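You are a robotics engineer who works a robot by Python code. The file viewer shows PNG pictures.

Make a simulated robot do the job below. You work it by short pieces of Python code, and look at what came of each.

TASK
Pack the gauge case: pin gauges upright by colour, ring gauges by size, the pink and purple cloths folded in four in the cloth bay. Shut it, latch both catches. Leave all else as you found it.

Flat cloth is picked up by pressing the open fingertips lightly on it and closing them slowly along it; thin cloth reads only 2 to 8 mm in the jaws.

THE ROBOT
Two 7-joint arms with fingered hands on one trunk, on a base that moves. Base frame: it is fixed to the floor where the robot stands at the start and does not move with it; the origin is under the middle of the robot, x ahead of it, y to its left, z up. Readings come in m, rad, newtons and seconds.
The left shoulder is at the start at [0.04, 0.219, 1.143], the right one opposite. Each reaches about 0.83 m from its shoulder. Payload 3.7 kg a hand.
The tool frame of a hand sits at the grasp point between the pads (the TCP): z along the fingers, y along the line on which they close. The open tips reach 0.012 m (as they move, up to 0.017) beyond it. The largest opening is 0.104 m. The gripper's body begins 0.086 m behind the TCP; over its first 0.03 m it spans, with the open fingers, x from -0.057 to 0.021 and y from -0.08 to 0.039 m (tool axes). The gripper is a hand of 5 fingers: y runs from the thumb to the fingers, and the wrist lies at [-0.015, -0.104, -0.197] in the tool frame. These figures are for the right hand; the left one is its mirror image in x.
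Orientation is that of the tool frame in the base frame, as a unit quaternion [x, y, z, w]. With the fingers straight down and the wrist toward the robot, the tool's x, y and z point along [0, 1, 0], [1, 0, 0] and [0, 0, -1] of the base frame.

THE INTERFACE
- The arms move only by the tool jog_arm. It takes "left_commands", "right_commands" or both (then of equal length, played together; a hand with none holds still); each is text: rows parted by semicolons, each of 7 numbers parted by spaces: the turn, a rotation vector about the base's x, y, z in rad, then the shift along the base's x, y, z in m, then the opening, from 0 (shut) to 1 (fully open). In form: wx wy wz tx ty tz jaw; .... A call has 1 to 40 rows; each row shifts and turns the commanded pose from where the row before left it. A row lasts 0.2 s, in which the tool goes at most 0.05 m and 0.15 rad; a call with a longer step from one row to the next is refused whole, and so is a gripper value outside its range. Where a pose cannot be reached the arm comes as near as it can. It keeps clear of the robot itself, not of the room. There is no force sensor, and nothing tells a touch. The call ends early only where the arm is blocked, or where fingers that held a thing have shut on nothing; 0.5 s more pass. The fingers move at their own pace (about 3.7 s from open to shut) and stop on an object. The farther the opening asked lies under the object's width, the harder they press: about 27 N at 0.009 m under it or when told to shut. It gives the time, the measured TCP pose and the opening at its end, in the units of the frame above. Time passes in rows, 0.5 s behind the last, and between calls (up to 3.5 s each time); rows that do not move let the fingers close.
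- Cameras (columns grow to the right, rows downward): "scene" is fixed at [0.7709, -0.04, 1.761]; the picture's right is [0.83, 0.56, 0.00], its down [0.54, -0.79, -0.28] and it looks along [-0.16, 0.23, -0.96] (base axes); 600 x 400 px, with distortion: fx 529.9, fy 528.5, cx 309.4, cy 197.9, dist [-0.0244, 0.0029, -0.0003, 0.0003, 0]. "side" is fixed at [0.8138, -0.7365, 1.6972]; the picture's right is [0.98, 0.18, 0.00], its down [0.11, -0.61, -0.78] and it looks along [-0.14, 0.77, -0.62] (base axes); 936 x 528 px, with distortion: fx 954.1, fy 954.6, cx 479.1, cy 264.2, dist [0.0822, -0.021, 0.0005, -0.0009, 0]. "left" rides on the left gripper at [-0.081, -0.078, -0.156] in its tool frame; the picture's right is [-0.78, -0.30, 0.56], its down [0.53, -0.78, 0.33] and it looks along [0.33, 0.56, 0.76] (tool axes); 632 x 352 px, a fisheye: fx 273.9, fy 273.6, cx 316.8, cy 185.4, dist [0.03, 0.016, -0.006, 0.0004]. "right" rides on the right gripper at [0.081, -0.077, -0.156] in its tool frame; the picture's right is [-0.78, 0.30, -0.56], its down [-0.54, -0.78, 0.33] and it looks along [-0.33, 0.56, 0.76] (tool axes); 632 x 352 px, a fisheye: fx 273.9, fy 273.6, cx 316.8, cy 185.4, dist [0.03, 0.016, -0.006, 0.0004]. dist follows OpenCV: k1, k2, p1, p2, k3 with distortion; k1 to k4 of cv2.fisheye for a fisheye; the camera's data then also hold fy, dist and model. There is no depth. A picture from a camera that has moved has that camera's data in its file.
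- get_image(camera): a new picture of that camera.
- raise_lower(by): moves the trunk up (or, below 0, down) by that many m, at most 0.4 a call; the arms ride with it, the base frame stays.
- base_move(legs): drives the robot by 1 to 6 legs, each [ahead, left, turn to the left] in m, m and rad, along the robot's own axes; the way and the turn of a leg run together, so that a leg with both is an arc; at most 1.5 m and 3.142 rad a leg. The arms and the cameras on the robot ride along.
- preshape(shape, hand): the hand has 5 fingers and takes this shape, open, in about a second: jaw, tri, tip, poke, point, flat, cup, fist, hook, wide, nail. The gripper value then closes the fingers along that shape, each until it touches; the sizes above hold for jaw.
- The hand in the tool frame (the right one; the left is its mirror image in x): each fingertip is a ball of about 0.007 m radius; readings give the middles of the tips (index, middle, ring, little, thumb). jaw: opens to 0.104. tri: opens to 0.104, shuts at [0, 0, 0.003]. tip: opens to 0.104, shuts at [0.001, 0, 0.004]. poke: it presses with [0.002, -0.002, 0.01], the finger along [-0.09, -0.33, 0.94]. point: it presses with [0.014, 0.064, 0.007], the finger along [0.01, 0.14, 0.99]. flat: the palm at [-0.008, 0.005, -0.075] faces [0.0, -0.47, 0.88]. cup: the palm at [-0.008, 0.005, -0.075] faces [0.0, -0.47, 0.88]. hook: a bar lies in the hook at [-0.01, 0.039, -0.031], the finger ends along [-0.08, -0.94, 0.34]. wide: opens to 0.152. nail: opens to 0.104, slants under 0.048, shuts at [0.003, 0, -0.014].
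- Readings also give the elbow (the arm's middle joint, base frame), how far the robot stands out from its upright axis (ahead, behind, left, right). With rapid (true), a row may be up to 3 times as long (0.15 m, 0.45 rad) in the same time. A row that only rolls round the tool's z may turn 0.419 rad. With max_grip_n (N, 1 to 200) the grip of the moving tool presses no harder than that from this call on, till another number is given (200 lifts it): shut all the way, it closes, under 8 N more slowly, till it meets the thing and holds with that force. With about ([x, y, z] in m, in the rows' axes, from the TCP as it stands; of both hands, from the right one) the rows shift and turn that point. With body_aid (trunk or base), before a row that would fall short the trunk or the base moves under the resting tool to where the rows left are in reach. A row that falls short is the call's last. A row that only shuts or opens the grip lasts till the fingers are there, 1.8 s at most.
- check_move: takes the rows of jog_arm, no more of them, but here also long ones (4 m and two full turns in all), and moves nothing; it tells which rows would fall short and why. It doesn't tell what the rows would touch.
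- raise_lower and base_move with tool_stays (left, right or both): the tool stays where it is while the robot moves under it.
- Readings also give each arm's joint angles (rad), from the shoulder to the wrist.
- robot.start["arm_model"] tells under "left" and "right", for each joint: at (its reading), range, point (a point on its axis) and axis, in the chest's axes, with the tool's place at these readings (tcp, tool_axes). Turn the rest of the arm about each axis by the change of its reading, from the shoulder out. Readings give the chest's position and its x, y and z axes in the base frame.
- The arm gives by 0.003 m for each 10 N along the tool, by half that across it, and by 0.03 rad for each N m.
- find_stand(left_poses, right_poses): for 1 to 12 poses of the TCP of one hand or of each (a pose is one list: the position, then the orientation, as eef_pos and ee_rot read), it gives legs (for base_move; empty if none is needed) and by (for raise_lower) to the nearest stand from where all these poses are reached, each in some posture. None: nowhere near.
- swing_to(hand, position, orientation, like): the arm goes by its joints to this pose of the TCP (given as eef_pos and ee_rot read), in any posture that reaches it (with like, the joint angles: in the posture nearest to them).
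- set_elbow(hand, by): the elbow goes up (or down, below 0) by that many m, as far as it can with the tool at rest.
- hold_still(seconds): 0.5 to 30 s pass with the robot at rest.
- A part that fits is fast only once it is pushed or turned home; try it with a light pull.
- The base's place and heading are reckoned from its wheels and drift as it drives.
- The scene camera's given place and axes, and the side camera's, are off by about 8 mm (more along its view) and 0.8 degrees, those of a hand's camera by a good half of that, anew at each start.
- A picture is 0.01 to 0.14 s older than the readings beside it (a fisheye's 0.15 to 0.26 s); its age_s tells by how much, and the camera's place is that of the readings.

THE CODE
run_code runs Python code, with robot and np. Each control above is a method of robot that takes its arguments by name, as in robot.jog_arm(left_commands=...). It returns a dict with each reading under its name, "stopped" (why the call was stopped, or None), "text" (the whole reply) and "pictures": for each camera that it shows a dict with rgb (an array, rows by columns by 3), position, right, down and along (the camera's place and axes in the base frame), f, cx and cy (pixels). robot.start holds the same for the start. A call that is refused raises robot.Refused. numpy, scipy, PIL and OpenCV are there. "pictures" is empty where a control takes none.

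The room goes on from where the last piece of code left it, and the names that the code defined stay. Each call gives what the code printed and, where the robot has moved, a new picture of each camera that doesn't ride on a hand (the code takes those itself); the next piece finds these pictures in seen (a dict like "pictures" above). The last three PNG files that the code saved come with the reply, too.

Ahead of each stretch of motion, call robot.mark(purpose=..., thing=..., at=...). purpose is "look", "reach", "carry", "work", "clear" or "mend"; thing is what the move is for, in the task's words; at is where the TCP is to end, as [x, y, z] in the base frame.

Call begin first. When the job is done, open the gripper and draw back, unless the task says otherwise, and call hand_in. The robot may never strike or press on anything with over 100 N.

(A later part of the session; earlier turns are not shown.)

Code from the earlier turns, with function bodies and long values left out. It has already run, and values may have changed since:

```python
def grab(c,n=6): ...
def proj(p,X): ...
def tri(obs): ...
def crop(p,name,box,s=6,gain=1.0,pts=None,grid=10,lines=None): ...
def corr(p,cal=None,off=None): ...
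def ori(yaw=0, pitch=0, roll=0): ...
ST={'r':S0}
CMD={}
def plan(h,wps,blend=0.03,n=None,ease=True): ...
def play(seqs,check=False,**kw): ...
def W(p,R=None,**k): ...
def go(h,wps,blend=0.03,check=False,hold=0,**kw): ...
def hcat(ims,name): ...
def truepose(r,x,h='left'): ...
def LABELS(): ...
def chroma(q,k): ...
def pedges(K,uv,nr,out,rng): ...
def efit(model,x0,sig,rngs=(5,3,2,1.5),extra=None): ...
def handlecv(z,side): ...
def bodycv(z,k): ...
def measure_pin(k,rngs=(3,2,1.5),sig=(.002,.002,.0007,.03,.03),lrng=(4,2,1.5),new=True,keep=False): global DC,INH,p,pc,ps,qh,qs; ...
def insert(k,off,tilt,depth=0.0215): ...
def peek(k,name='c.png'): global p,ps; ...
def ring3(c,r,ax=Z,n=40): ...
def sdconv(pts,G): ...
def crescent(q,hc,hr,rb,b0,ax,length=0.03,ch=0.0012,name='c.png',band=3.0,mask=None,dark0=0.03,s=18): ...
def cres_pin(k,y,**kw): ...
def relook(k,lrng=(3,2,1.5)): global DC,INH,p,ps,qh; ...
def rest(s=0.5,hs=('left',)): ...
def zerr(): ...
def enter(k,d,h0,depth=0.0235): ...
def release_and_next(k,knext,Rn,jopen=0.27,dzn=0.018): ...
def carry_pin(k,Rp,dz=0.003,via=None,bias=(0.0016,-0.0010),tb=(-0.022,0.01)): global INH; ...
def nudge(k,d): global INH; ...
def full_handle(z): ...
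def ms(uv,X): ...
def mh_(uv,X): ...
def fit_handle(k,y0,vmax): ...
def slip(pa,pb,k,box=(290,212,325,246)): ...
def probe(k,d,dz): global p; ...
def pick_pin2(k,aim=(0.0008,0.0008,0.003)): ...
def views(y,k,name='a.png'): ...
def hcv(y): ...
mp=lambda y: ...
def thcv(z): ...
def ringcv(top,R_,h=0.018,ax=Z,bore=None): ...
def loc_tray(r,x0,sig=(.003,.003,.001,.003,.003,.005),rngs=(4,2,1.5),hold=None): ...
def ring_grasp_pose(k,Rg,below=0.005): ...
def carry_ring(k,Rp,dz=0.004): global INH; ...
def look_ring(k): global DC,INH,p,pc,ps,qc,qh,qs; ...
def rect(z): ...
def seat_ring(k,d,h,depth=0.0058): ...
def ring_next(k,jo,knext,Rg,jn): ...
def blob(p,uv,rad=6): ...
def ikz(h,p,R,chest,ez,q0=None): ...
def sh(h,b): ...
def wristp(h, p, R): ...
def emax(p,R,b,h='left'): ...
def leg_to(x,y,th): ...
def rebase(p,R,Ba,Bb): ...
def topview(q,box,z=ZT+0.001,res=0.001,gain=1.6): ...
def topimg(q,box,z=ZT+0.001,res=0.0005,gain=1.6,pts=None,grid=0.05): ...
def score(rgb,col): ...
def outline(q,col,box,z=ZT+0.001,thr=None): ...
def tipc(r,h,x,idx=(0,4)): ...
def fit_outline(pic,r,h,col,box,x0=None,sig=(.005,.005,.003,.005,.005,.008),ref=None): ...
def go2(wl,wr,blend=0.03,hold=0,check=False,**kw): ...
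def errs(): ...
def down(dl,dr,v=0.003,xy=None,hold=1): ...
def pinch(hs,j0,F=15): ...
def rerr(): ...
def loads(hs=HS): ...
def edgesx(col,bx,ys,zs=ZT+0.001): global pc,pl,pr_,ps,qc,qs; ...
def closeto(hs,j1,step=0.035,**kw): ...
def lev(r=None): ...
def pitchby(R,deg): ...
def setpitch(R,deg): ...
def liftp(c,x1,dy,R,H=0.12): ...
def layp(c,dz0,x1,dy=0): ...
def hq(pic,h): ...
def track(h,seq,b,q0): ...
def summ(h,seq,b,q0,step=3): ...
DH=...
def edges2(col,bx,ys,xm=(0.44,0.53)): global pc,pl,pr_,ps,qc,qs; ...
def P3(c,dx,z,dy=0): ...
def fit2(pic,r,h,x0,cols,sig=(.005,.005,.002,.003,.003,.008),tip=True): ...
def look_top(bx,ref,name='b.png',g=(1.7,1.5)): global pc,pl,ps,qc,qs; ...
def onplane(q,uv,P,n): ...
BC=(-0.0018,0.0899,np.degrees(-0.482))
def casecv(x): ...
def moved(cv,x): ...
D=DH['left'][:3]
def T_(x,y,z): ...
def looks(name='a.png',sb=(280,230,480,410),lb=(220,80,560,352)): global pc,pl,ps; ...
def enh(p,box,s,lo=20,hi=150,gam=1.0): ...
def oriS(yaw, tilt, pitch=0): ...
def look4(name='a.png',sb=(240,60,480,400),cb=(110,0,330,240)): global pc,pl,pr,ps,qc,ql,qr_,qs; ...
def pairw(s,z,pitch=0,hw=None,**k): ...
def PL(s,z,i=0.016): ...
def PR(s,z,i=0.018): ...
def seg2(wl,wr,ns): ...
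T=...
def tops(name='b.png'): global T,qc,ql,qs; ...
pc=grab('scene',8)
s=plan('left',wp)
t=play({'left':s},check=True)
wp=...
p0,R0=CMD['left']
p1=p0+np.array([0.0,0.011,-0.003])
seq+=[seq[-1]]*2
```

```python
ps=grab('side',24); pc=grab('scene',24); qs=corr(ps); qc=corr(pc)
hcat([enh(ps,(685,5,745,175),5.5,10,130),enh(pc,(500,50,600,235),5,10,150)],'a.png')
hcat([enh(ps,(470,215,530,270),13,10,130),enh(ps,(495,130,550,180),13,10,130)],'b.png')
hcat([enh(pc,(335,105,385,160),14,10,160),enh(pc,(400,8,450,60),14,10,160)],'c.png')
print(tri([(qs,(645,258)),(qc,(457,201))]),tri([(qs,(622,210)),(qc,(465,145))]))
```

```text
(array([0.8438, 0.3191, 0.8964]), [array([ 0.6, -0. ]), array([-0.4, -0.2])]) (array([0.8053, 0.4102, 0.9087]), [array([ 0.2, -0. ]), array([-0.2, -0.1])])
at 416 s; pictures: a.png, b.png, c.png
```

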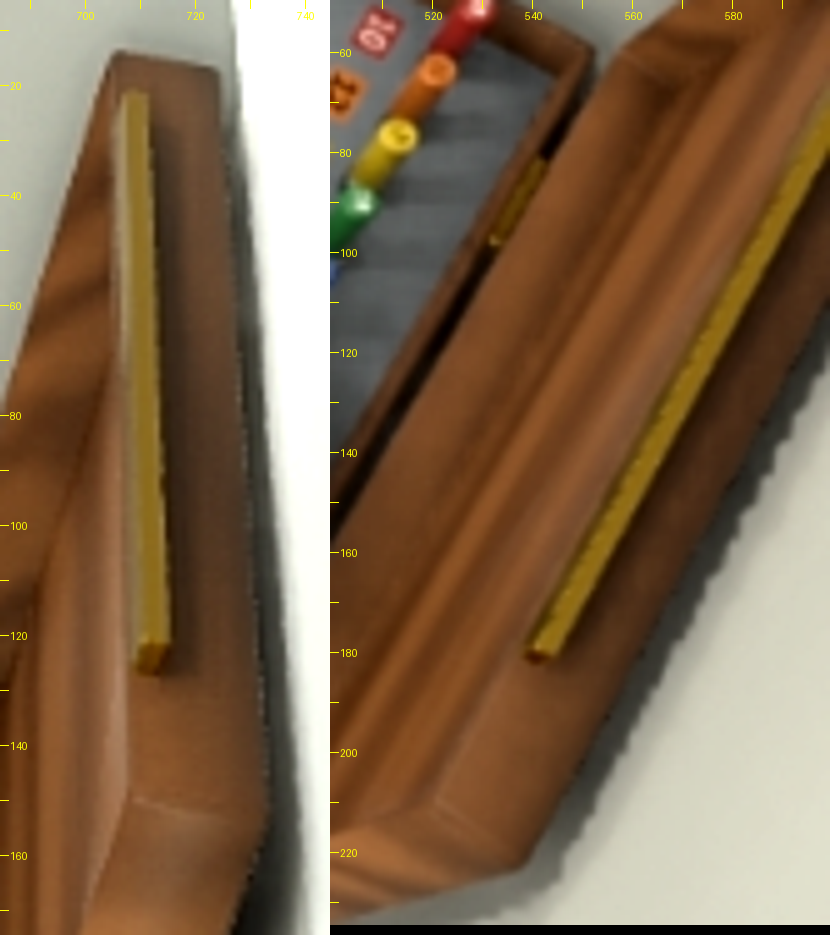

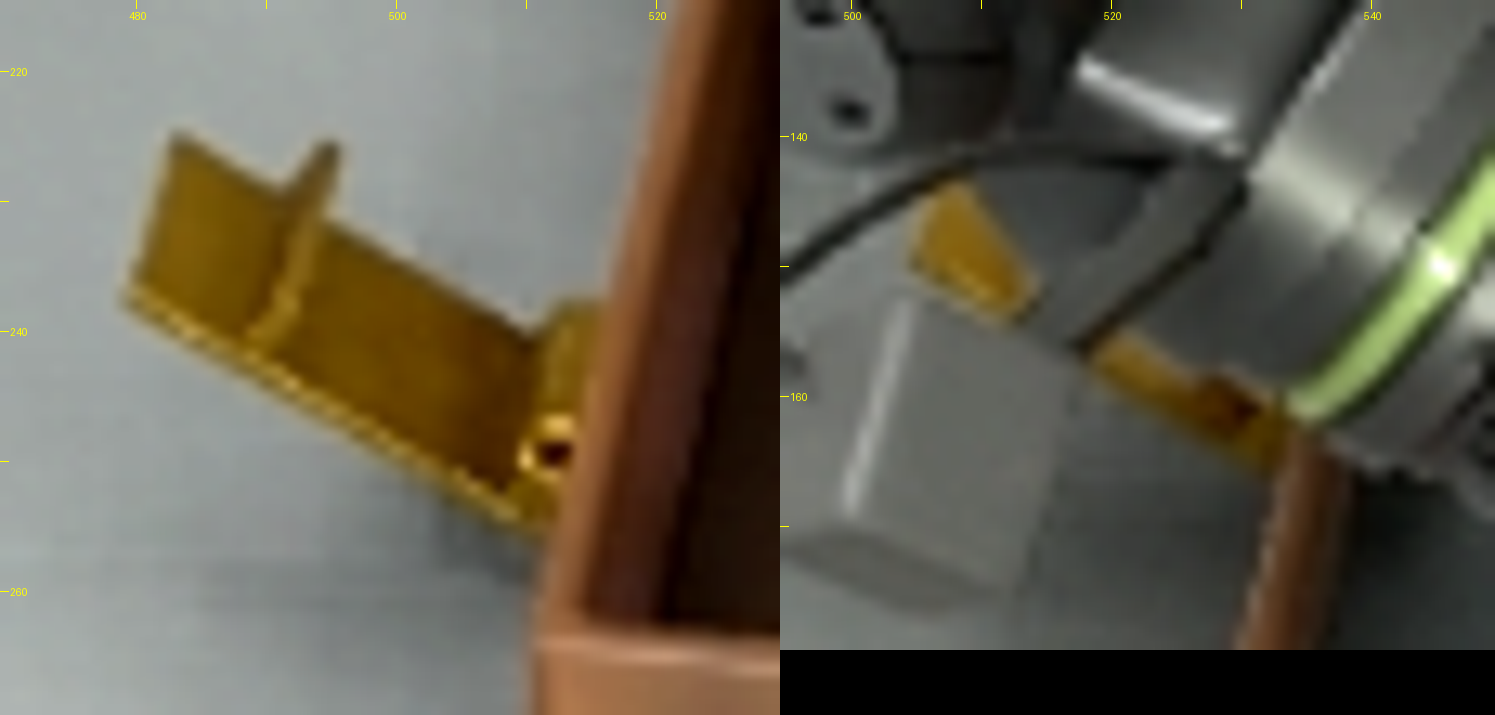

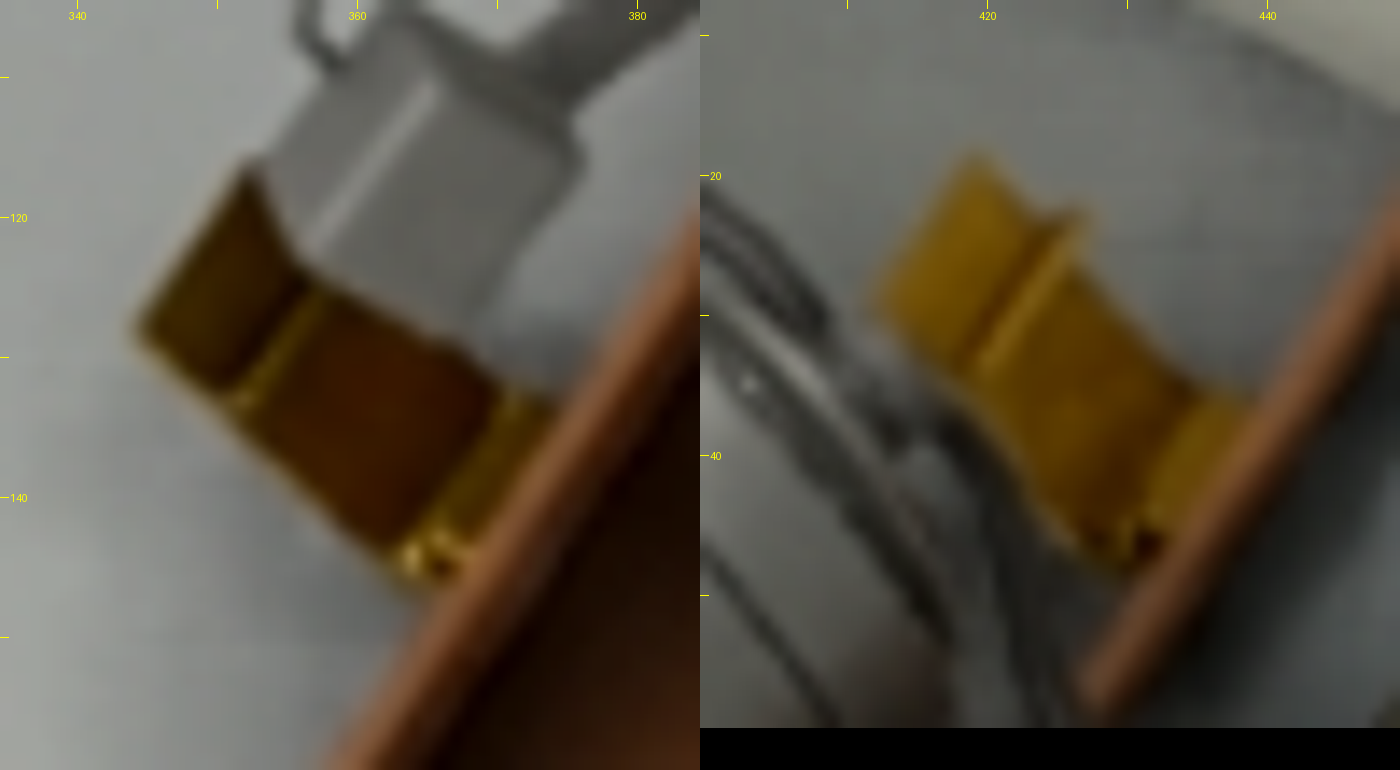

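```python
obs={'lid inner R':[(qs,(708.5,149.5)),(qc,(520,210))],'lid outer R':[(qs,(733,154)),(qc,(538,222.5))],'lip top near':[(qs,(710,121.5)),(qc,(540.5,179))],'lip top far':[(qs,(715.2,121.7)),(qc,(544.7,181.5))]}
for k,o in obs.items(): X,e=tri(o); print(k,X.round(4),e)
hcat([enh(ps,(640,225,700,290),12,10,120),enh(pc,(435,185,495,250),12,10,150)],'a.png')
X=tri(obs['lip top far'])[0]
for uv in [(709.7,126.8),(714.5,127.2)]: print(onplane(qs,np.array([uv]),X,np.array([0,1.,0])))
for uv in [(705.3,13.7),(724,17)]: print(onplane(qs,np.array([uv]),np.array([0,0.654,0]),np.array([0,1.,0])))
for uv in [(706.5,21.3),(711.5,21.6)]: print(onplane(qs,np.array([uv]),np.array([0,0,X[2]]),np.array([0,0,1.])))
```

```text
lid inner R [0.899  0.27   1.1014] [array([ 0.1, -0. ]), array([-0.1, -0. ])]
lid outer R [0.9271 0.2696 1.0982] [array([-0.1,  0. ]), array([0.1, 0. ])]
lip top near [0.8996 0.3169 1.1125] [array([ 0.4, -0.1]), array([-0.3, -0.1])]
lip top far [0.9056 0.3167 1.1129] [array([ 0.4, -0.1]), array([-0.3, -0.1])]
[0.8998 0.3167 1.1053]
[0.9054 0.3167 1.1053]
[0.8939 0.654  1.1037]
[0.9212 0.654  1.1003]
[0.8945 0.606  1.1129]
[0.9014 0.6059 1.1129]
at 416 s; pictures: a.png
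```

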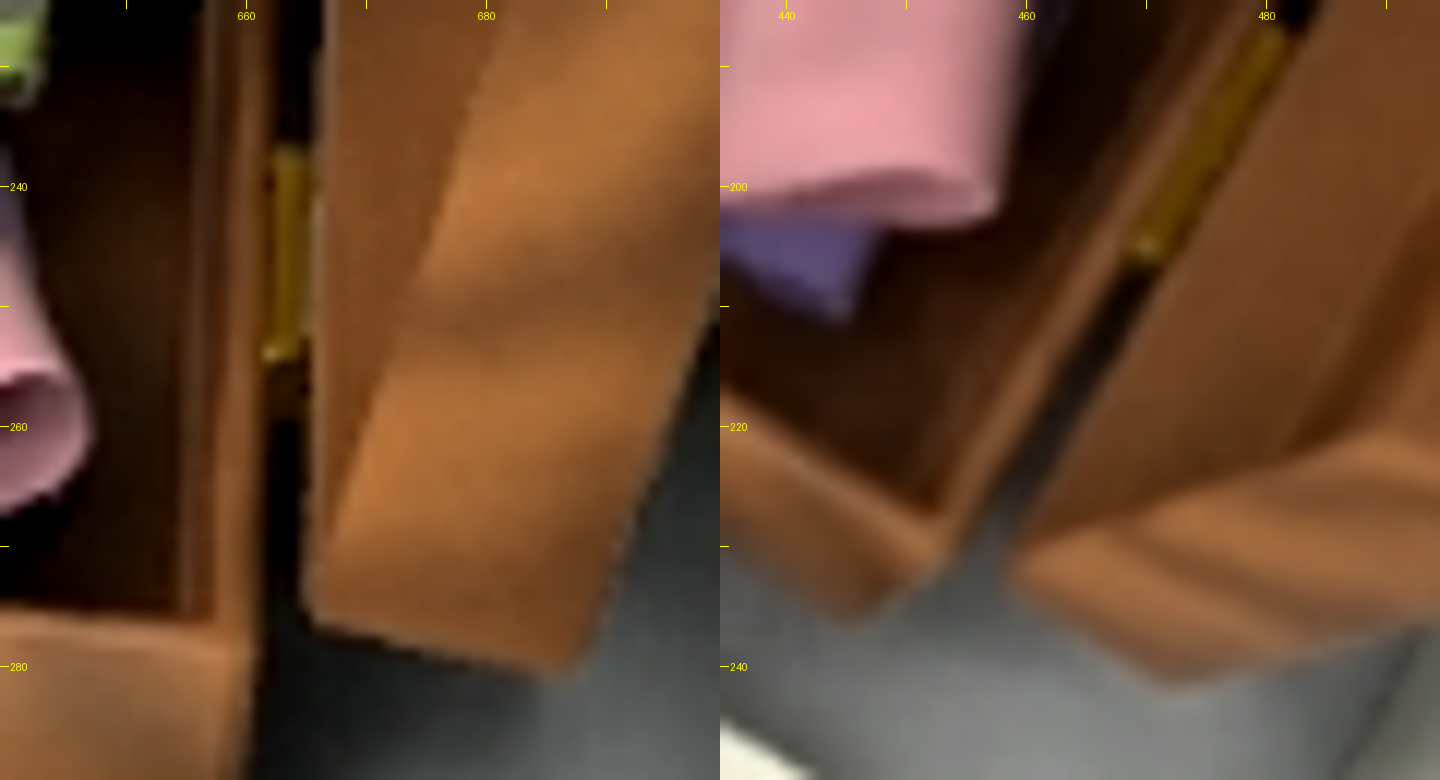

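```python
for k,o in {'hinge':[(qs,(663,254)),(qc,(469.7,205.5))],'lid low':[(qs,(665,275.8)),(qc,(458.2,231.8))],'rim':[(qs,(660.3,278.5)),(qc,(452.8,231.8))]}.items(): X,e=tri(o); print(k,X.round(4),e)
HG=np.array([0.8665,0.385,0.9045]); RF=0.200
def lidpt(phi,dr,dn):
    a=np.radians(phi); return HG+(RF+dr)*np.array([-np.cos(a),0,np.sin(a)])+dn*np.array([np.sin(a),0,np.cos(a)])
print(lidpt(99,0,0),lidpt(99,0.008,0.006),lidpt(0,0,0))
print(ST['r']['left_fingertips'])
def tipsof(j):
    g=0.104*j/2+0.0075
    return np.array([0,g,0.004]),np.array([0,-g-0.001,0.003])
def byfinger(X,R,j): return X-R@tipsof(j)[0]-D
def bythumb(X,R,j): return X-R@tipsof(j)[1]-D
R0_=ori(1,34); pg=byfinger(lidpt(99,0.0095,0.0155),R0_,0.33); print(pg,emax(pg,R0_,BC))
pre=pg+np.array([-0.012,0,0.022])
wp=[W(T_(0.785,0.375,0.96),ori(-3,22),j=0.33,v=0.03),W(T_(0.80,0.38,1.06),ori(0,30)),W(pre+[-0.035,0,0.004],R0_),W(pre,R0_,v=0.02)]
s=plan('left',wp); print(len(s)); summ('left',s,BC,np.array(ST['r']['left_joint angles']),step=3)
play({'left':s+plan('left',[W(pg,R0_)])[-1:]},check=True)
```

```text
hinge [0.8657 0.3209 0.9047] [array([-0.3,  0. ]), array([0.2, 0.1])]
lid low [0.8704 0.2689 0.9087] [array([ 0.4, -0. ]), array([-0.3, -0.1])]
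rim [0.864  0.2648 0.9065] [array([-0.2,  0. ]), array([0.2, 0.1])]
[0.8978 0.385  1.102 ] [0.905 0.385 1.109] [0.6665 0.385  0.9045]
[[-0.009, 0.032, 0.0046], [0.0092, 0.0333, 0.0039], [0.0254, -0.0073, -0.0552], [0.036, -0.0074, -0.0622], [0.0003, -0.0333, 0.003]]
[0.8912 0.3897 1.0986] (np.float64(0.581), np.float64(0.431))
9
   left [0.794 0.378 0.922] [ 0.67  1.22 -0.55  1.24  0.87 -0.67  0.47] e 0.0000 elb [0.347 0.486 1.061] 0.519 0.495
   left [0.794 0.383 1.026] [ 0.76  1.3  -0.49  1.37  0.8  -0.79  0.55] e 0.0000 elb [0.342 0.498 1.087] 0.497 0.51
   left [0.85  0.39  1.122] [ 1.16  1.1  -0.51  1.08  0.72 -0.85  0.29] e 0.0000 elb [0.392 0.444 1.099] 0.544 0.473
   left [0.879 0.39  1.121] [ 1.29  0.99 -0.54  0.85  0.72 -0.79  0.15] e 0.0000 elb [0.413 0.413 1.11 ] 0.572 0.443
check: every row is in reach
left fingertips at the last pose, as now bent (base frame): [[0.92, 0.383, 1.114], [0.919, 0.401, 1.114], [0.853, 0.415, 1.14], [0.848, 0.426, 1.146], [0.863, 0.391, 1.077]]
at 416 s; pictures: scene, side
```

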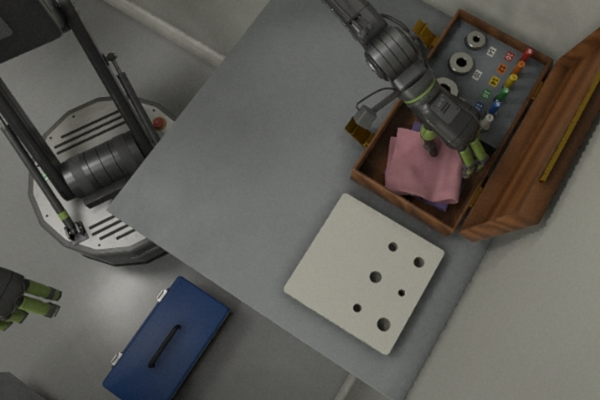

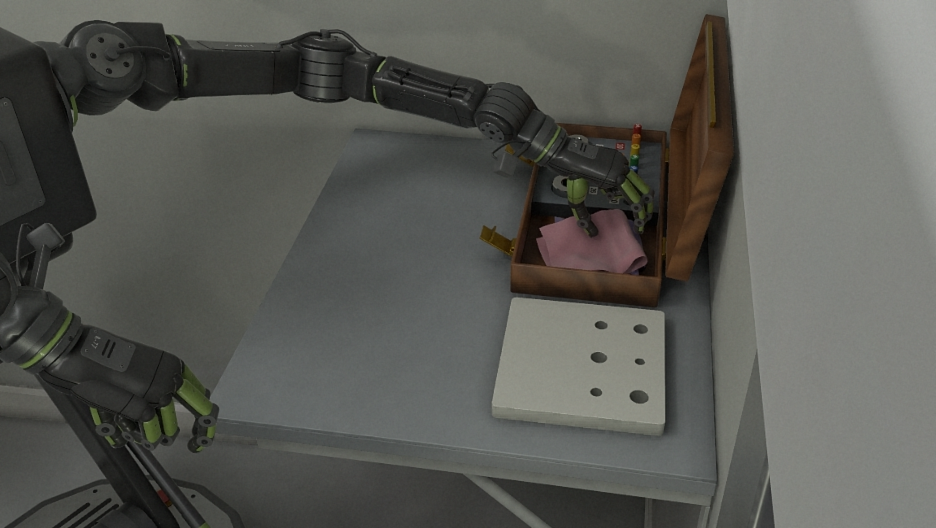

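```python
robot.mark(purpose='reach',thing='lid of the gauge case',at=pg.tolist())
go('left',[W(T_(0.787,0.375,0.96),ori(-3,21),j=0.33,v=0.03),W(T_(0.795,0.38,1.045),ori(0,26))])
ps=grab('side',12); pc=grab('scene',12); pl=grab('left',8); qs=corr(ps); qc=corr(pc); ql=hq(pl,'left')
hcat([enh(ps,(500,110,690,310),4.5,10,135),enh(pc,(340,0,570,245),3.7,10,165)],'a.png')
enh(pl,(140,60,560,352),3.2,10,190).save('b.png')
```

```text
t 417.9 stop None base [-0.0018, 0.0899, -0.482]
 left [0.7932 0.3862 1.0452] w 0.0341 elbow [0.3451, 0.4991, 1.0971] err [-1.1  1.1  0.2] 0.007
at 418 s; pictures: scene, side, a.png, b.png
```

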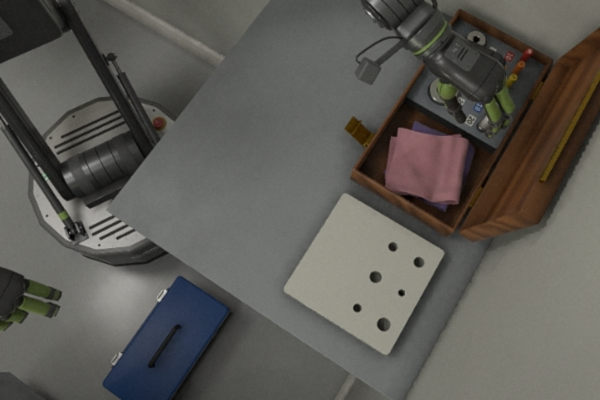

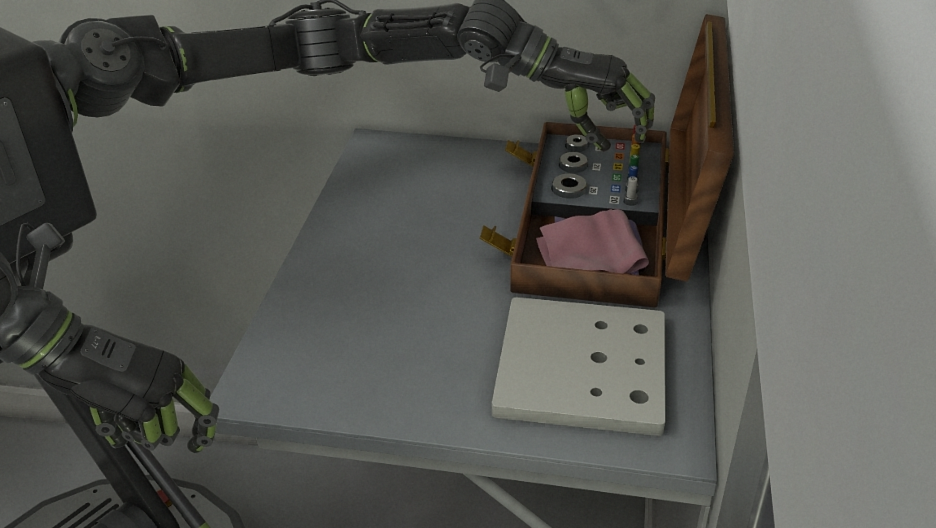

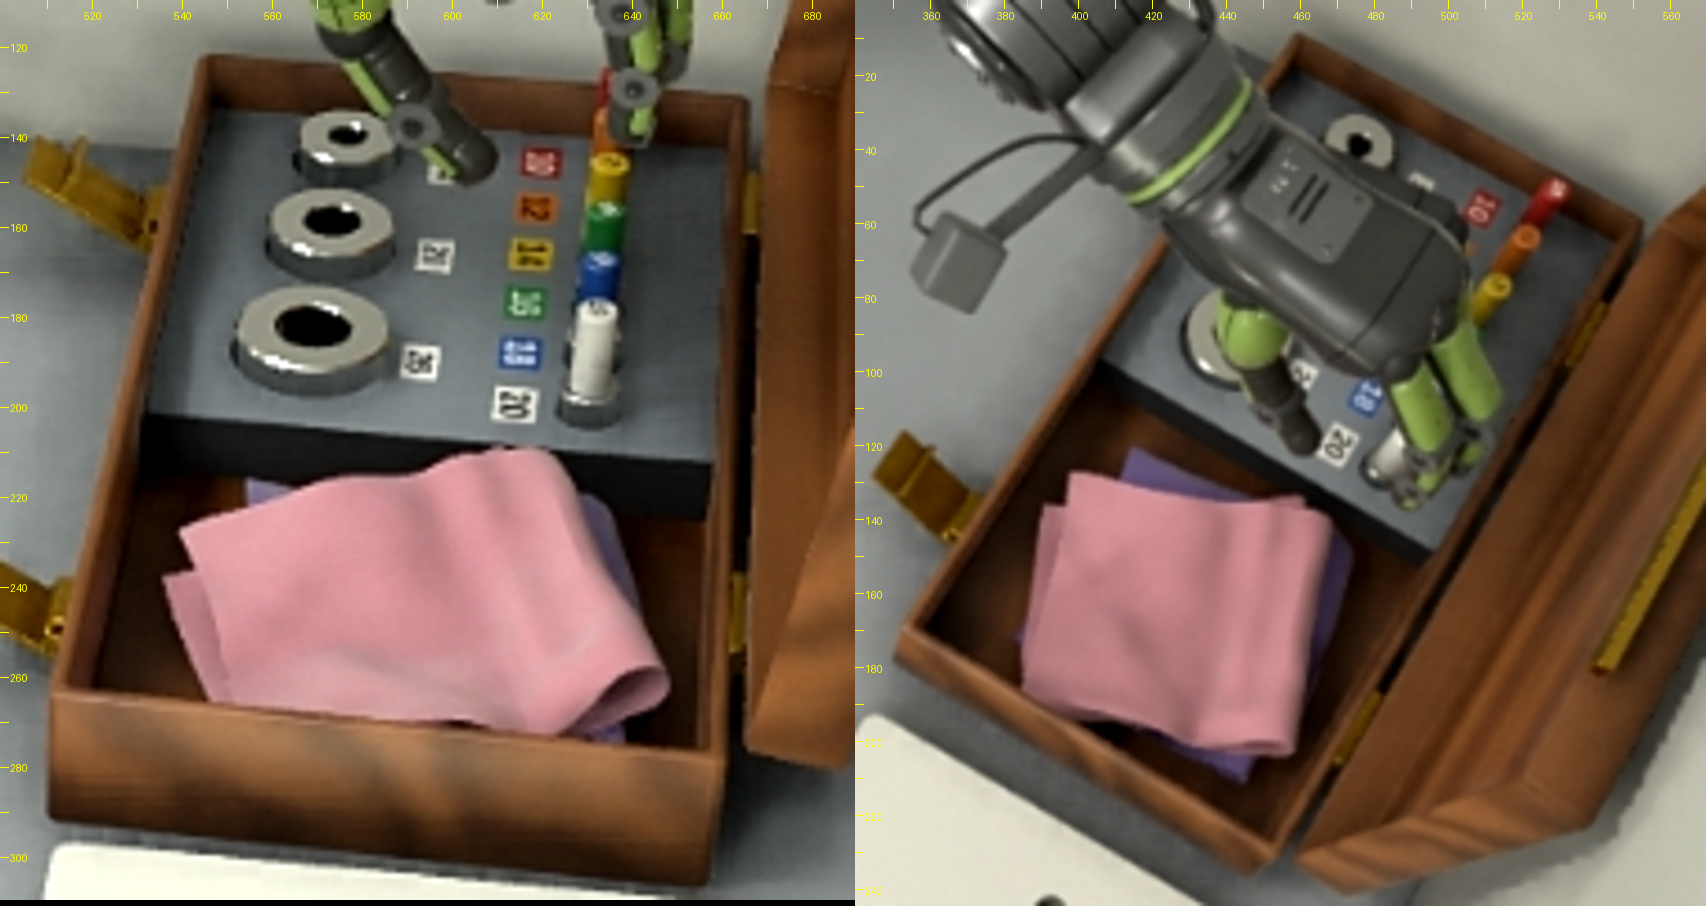

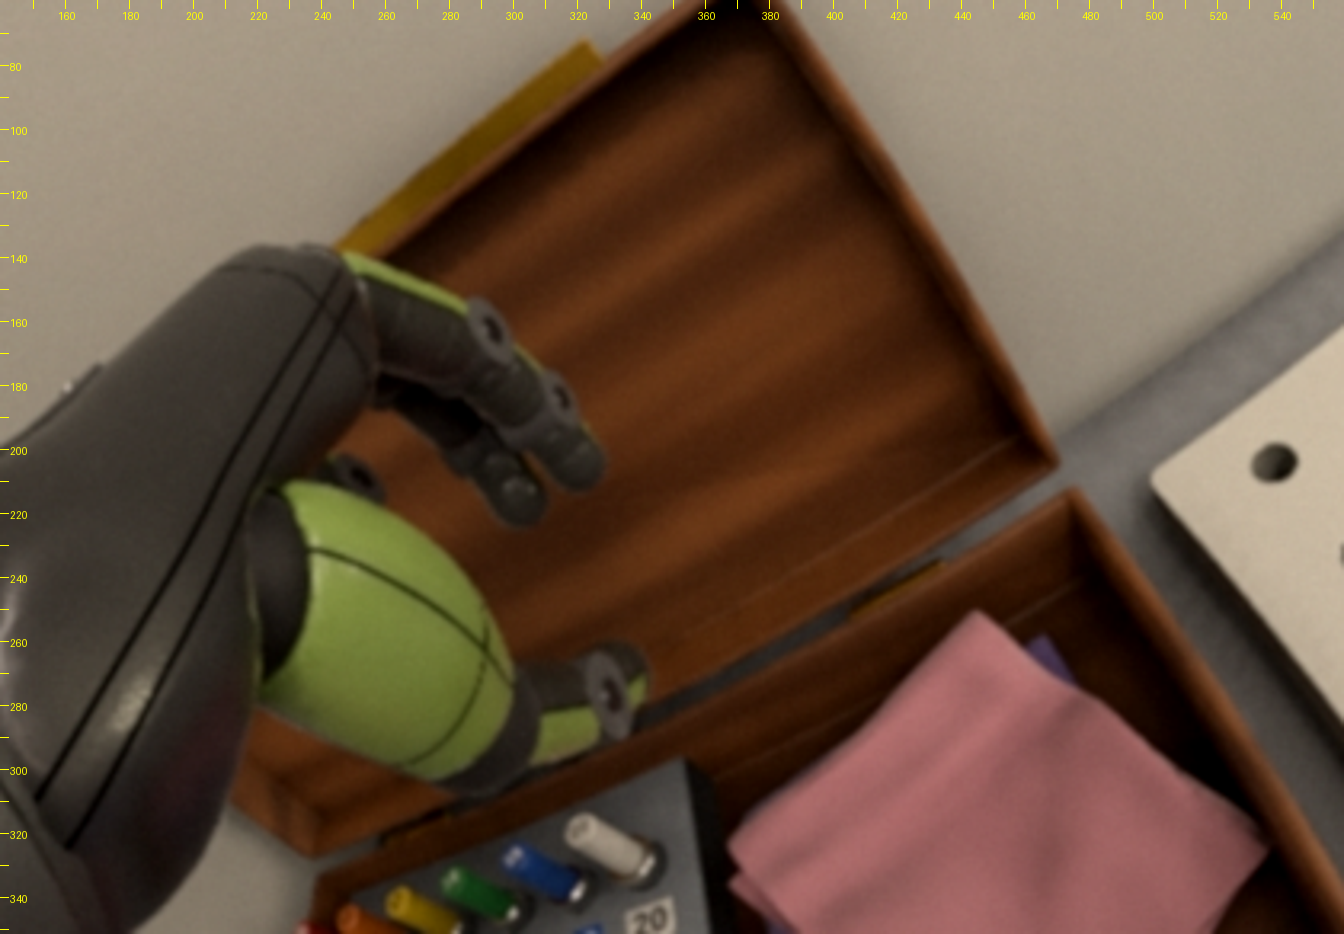

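```python
REFC={'side':ps,'scene':pc}
go('left',[W(pre+[-0.04,0,0.0],ori(1,32),v=0.03),W(pre,R0_,v=0.015)],blend=0.02)
def lidlook(name='a.png',sb=(600,0,760,160),cb=(480,60,600,220),lb=(230,130,430,330),pts=True):
    global ps,pc,pl,qs,qc,ql,T
    ps=grab('side',6); pc=grab('scene',6); pl=grab('left',6); qs=corr(ps); qc=corr(pc); ql=hq(pl,'left')
    P,R=truepose(ST['r'],DH['left'],'left'); T=(P+np.array(ST['r']['left_fingertips'])@R.T)[[0,1,4]]; print('tips',T.round(4).tolist())
    hcat([crop(p,None,b,s=700/(b[3]-b[1]),gain=g,pts=proj(q,T) if pts else None) for p,q,b,g in((ps,qs,sb,1.8),(pc,qc,cb,1.6),(pl,ql,lb,1.6))],name)
lidlook()
```

```text
t 419.8 stop None base [-0.0018, 0.0899, -0.482]
 left [0.8777 0.3905 1.1205] w 0.0341 elbow [0.4109, 0.4199, 1.1049] err [-1.5  0.8 -0.1] 0.004
tips [[0.9003, 0.3762, 1.1308], [0.8995, 0.3946, 1.1307], [0.8596, 0.3857, 1.1035]]
at 420 s; pictures: scene, side, a.png
```

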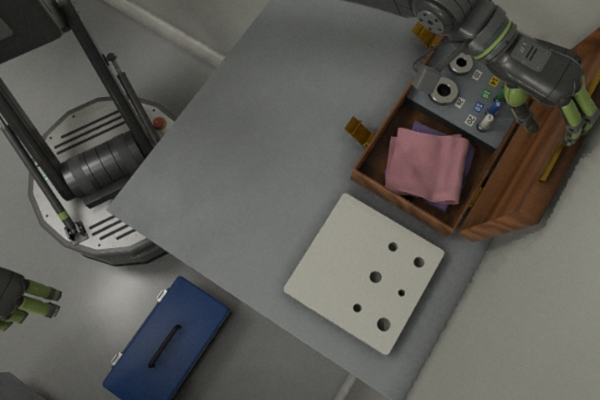

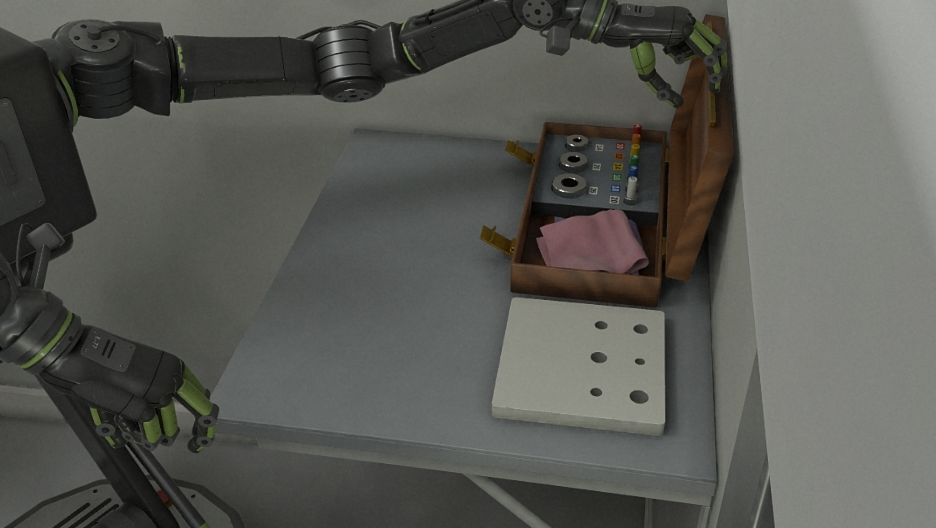

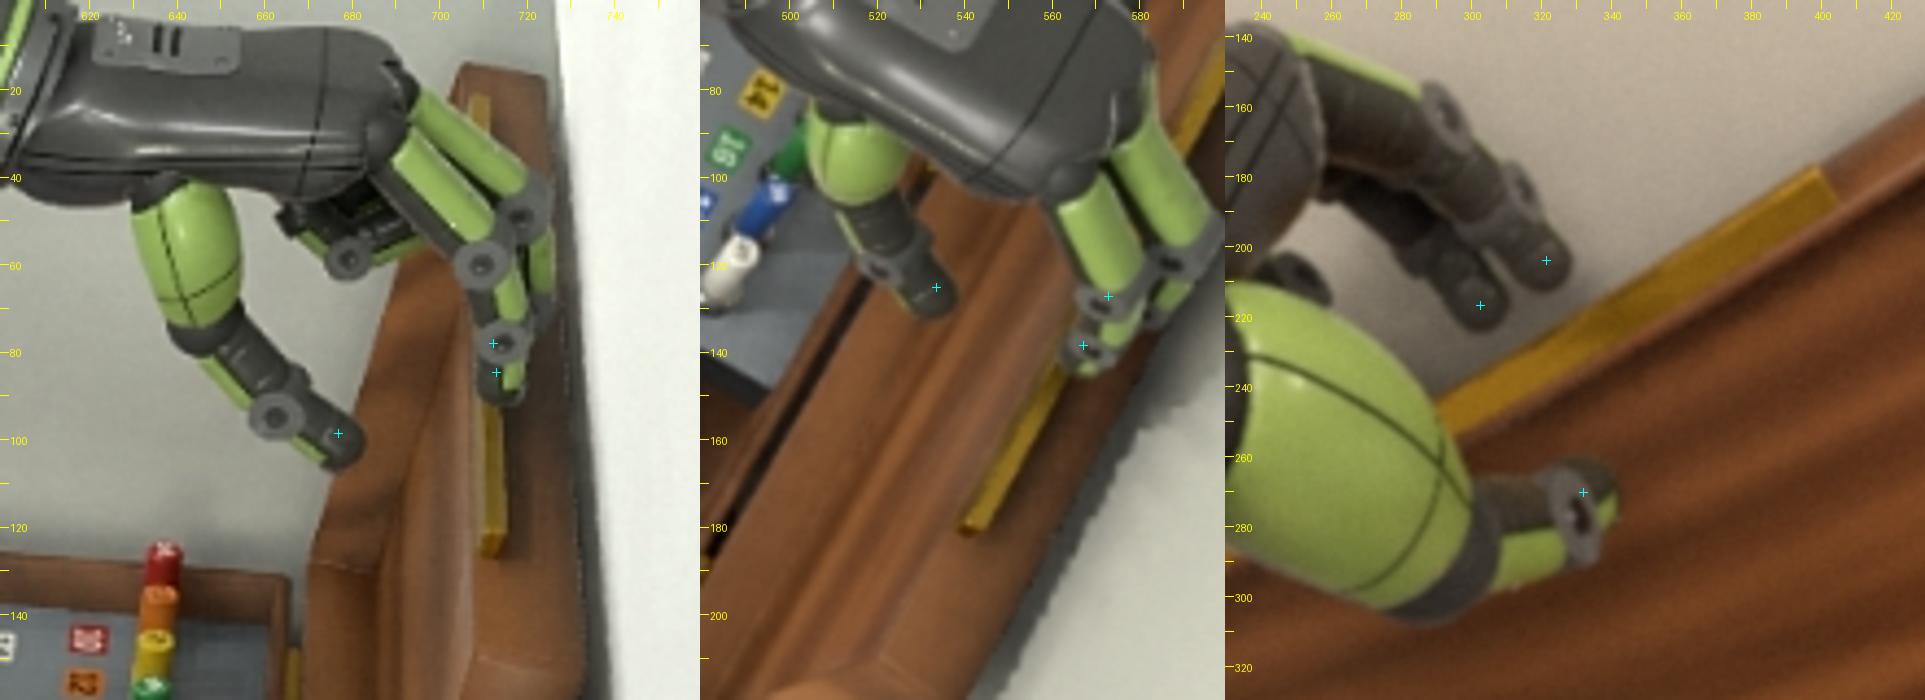

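```python
nx=np.array([1.,0.016,0])
for nm,uv in [('top',(330,220.5)),('top end',(399,176.5)),('root',(335,227.5)),('root end',(405,187)),('wall inner',(338,231.5))]:
    print(nm,onplane(ql,np.array([uv]),np.array([0.8998,0.317,0]),nx).round(4))
tg=pg+np.array([0.0025,0,0.0]); print(tg)
go('left',[W(tg+[-0.001,0,0.014],R0_,v=0.008),W(tg,R0_,v=0.005)],blend=0.004)
lidlook()
```

```text
top [0.8988 0.3795 1.116 ]
top end [0.8998 0.3184 1.1159]
root [0.8988 0.3804 1.1086]
root end [0.8998 0.3191 1.1062]
wall inner [0.8988 0.3809 1.1041]
[0.8937 0.3897 1.0986]
t 421.1 stop None base [-0.0018, 0.0899, -0.482]
 left [0.892  0.3909 1.1008] w 0.0347 elbow [0.417, 0.408, 1.103] err [-1.7  1.2  2.2] 0.010
tips [[0.9146, 0.3767, 1.1113], [0.915, 0.3949, 1.1121], [0.874, 0.3861, 1.0837]]
at 421 s; pictures: scene, side, a.png
```

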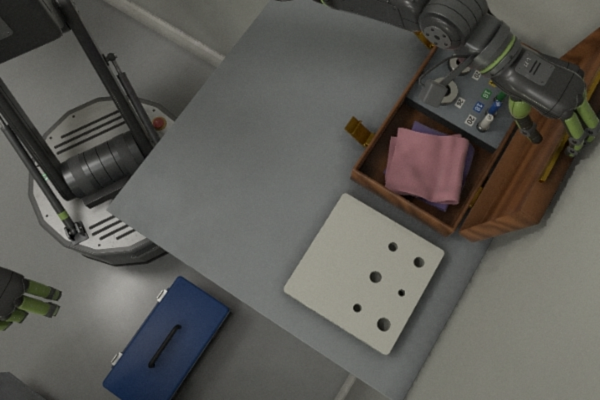

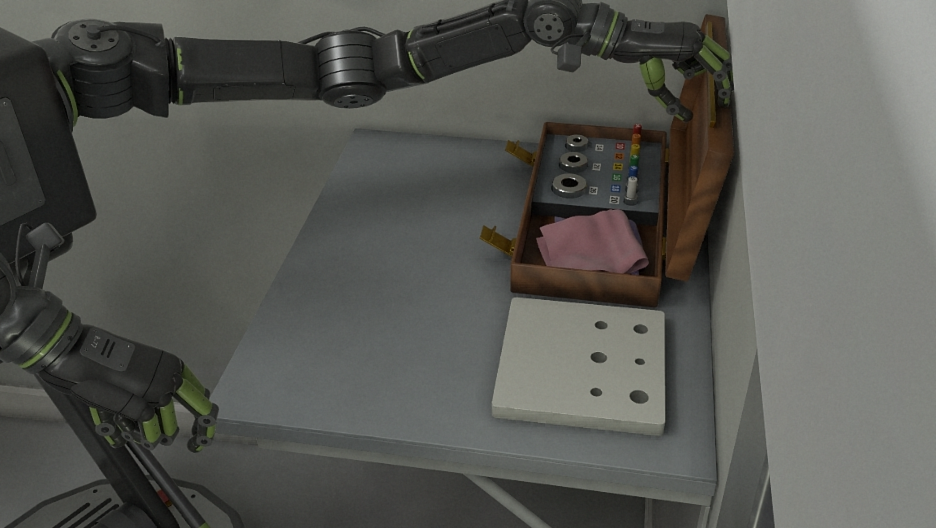

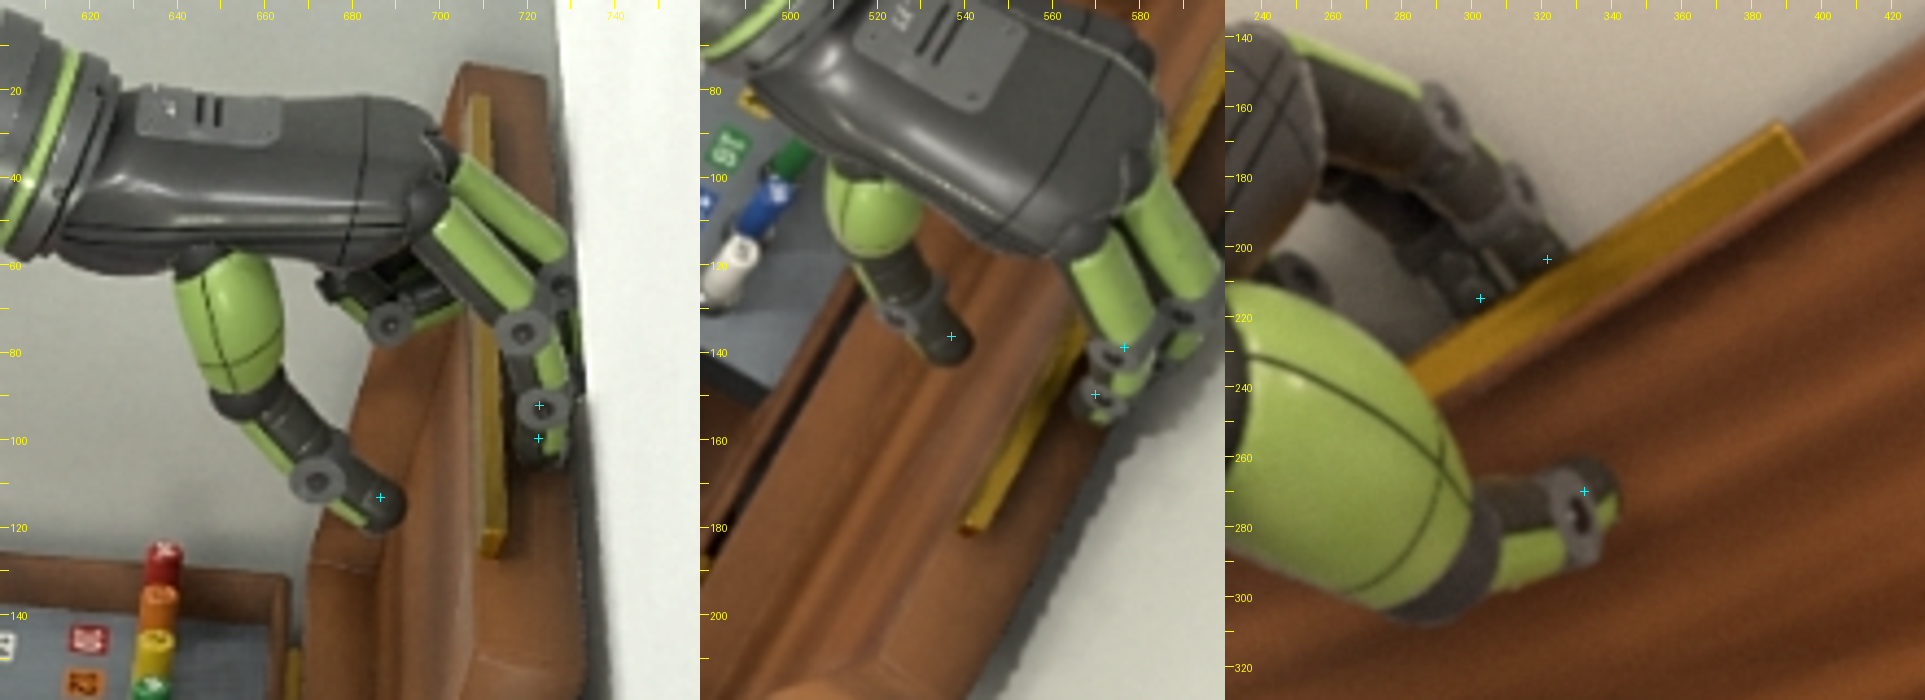

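```python
def dzf(phi): return np.array([0,0,0.0046*np.clip((phi-20)/79,0,1)**1.0])
seq=[]
phis=[99,98,96,93,89.5,86,82,78,74,70.5,68]; js=[0.33,0.31,0.28,0.25,0.22,0.19,0.16,0.14,0.14,0.14,0.14]
for ph,j in zip(phis,js):
    R=ori(1,34+3*(99-ph)/31); X=lidpt(ph,0.0073,0.0135)+dzf(ph)+[0.001,0,0]
    seq.append((byfinger(X,R,j),R,j))
print(seq[0][0],CMD['left'][0],seq[-1][0])
robot.mark(purpose='work',thing='lid of the gauge case',at=seq[-1][0].tolist())
play({'left':seq},max_grip_n=8); print(ST['r']['left_fingertips'])
lidlook(sb=(540,0,740,200),cb=(400,20,600,240),lb=(230,130,430,330))
```

```text
[0.8899 0.3897 1.1013] [0.8937 0.3897 1.0986] [0.7874 0.3898 1.0989]
t 423.8 stop None base [-0.0018, 0.0899, -0.482]
 left [0.7856 0.3909 1.1002] w 0.0133 elbow [0.3241, 0.5189, 1.1169] err [-1.8  1.1  1.3] 0.010
[[-0.0075, 0.0116, 0.0025], [0.0091, 0.0118, 0.0023], [0.025, -0.0044, -0.0644], [0.0369, -0.0061, -0.0695], [-0.0011, -0.0067, 0.0009]]
tips [[0.7971, 0.3785, 1.1052], [0.7969, 0.3951, 1.1055], [0.7816, 0.3847, 1.0954]]
at 424 s; pictures: scene, side
```

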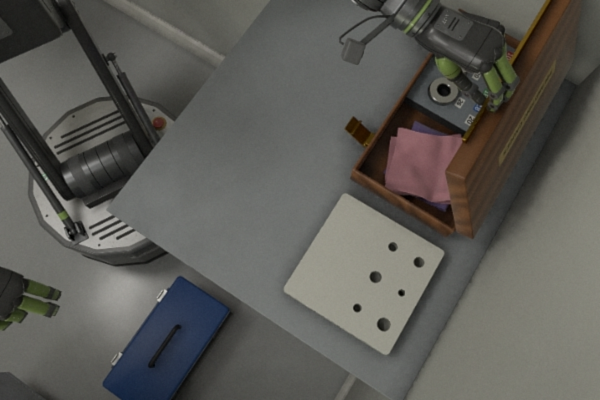

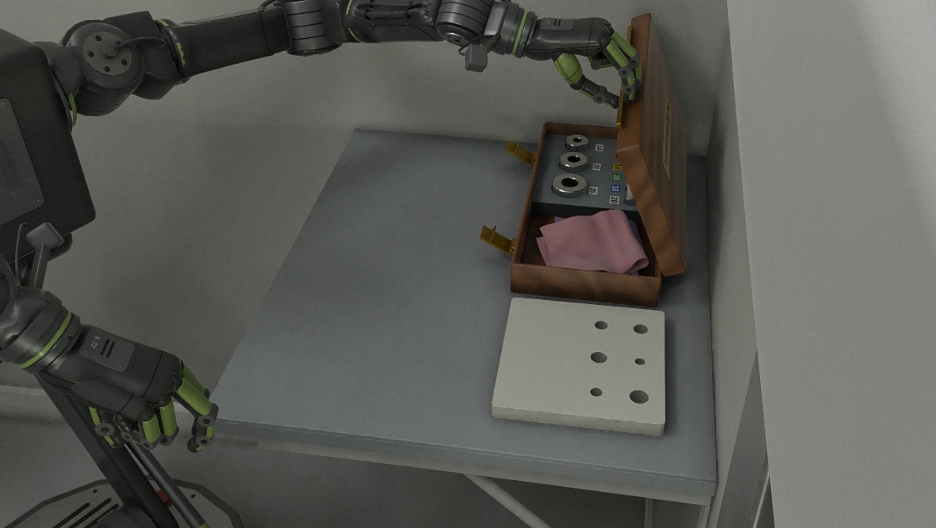

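```python
lidlook(name='d.png',sb=(560,40,680,170),cb=(430,50,540,190),lb=(250,170,400,310))
for k,o in {'lid inner R':[(qs,(616.5,147)),(qc,(446.5,170))]}.items(): X,e=tri(o); print(k,X.round(4),e, np.degrees(np.arctan2(X[2]-HG[2],0.8667-X[0])),np.hypot(X[2]-HG[2],0.8667-X[0]))
```

```text
tips [[0.7971, 0.3785, 1.1052], [0.7969, 0.3951, 1.1055], [0.7816, 0.3847, 1.0954]]
lid inner R [0.7929 0.2665 1.0967] [array([ 0.3, -0. ]), array([-0.3, -0.1])] 68.99625814852303 0.20582955348367174
at 424 s; pictures: d.png
```

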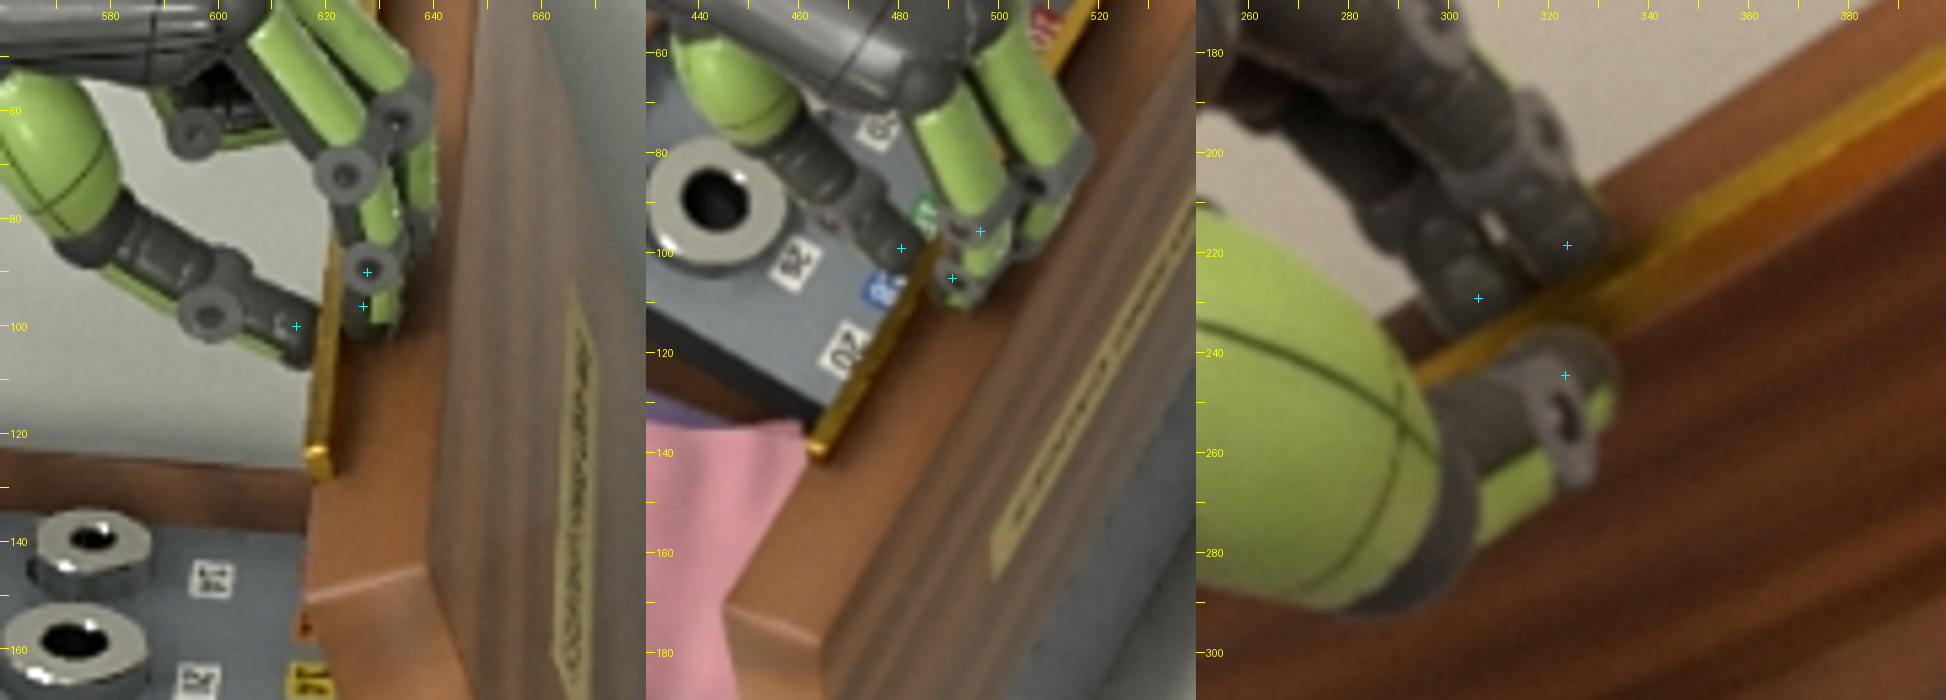

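```python
H2=np.array([0.865,0.385,0.9045])
def thumbpt(th,dr=0.0):
    a=np.radians(th); r=0.2007+0.0058*np.sin(a)+dr; return H2+r*np.array([-np.cos(a),0,np.sin(a)])
seq=[]
for th,j,p in zip([64.5,62,59,56,53,50,48],[0.19,0.245,0.30,0.355,0.41,0.45,0.45],[38.5,40.5,42.5,44.5,46,47,47.5]):
    R=ori(1,p); seq.append((bythumb(thumbpt(th,0.0005)+[0.001,0,-0.0005],R,j),R,j))
print(CMD['left'][0],[s_[0].round(4).tolist() for s_ in seq]); summ('left',seq,BC,np.array(ST['r']['left_joint angles']),step=6)
play({'left':seq}); print(ST['r']['left_fingertips'])
lidlook(name='a.png',sb=(490,40,660,220),cb=(370,20,530,220),lb=(230,130,430,330))
```

```text
[0.7874 0.3898 1.0989] [[0.7889, 0.3903, 1.1042], [0.7826, 0.3903, 1.1023], [0.7748, 0.3903, 1.0993], [0.7672, 0.3904, 1.0959], [0.76, 0.3904, 1.092], [0.7527, 0.3904, 1.0869], [0.7471, 0.3904, 1.0823]]
   left [0.789 0.39  1.104] [ 0.73  1.39 -0.41  1.5   0.65 -0.75  0.73] e 0.0000 elb [0.328 0.514 1.106] 0.474 0.524
   left [0.747 0.39  1.082] [ 0.54  1.7  -0.66  1.76  0.07 -0.6   1.66] e 0.0000 elb [0.279 0.547 1.175] 0.421 0.55
   left [0.747 0.39  1.082] [ 0.54  1.7  -0.66  1.76  0.07 -0.6   1.66] e 0.0000 elb [0.279 0.547 1.175] 0.421 0.55
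t 426.4 stop None base [-0.0018, 0.0899, -0.482]
 left [0.7461 0.3916 1.0829] w 0.0470 elbow [0.2769, 0.546, 1.1898] err [-1.   1.2  0.6] 0.003
[[-0.0089, 0.0301, 0.0041], [0.0087, 0.0306, 0.0042], [0.0254, -0.0073, -0.0548], [0.0355, -0.0083, -0.0604], [0.0003, -0.032, 0.0025]]
tips [[0.7703, 0.3779, 1.1023], [0.7705, 0.3955, 1.1026], [0.727, 0.3866, 1.0576]]
at 426 s; pictures: scene, side, a.png
```

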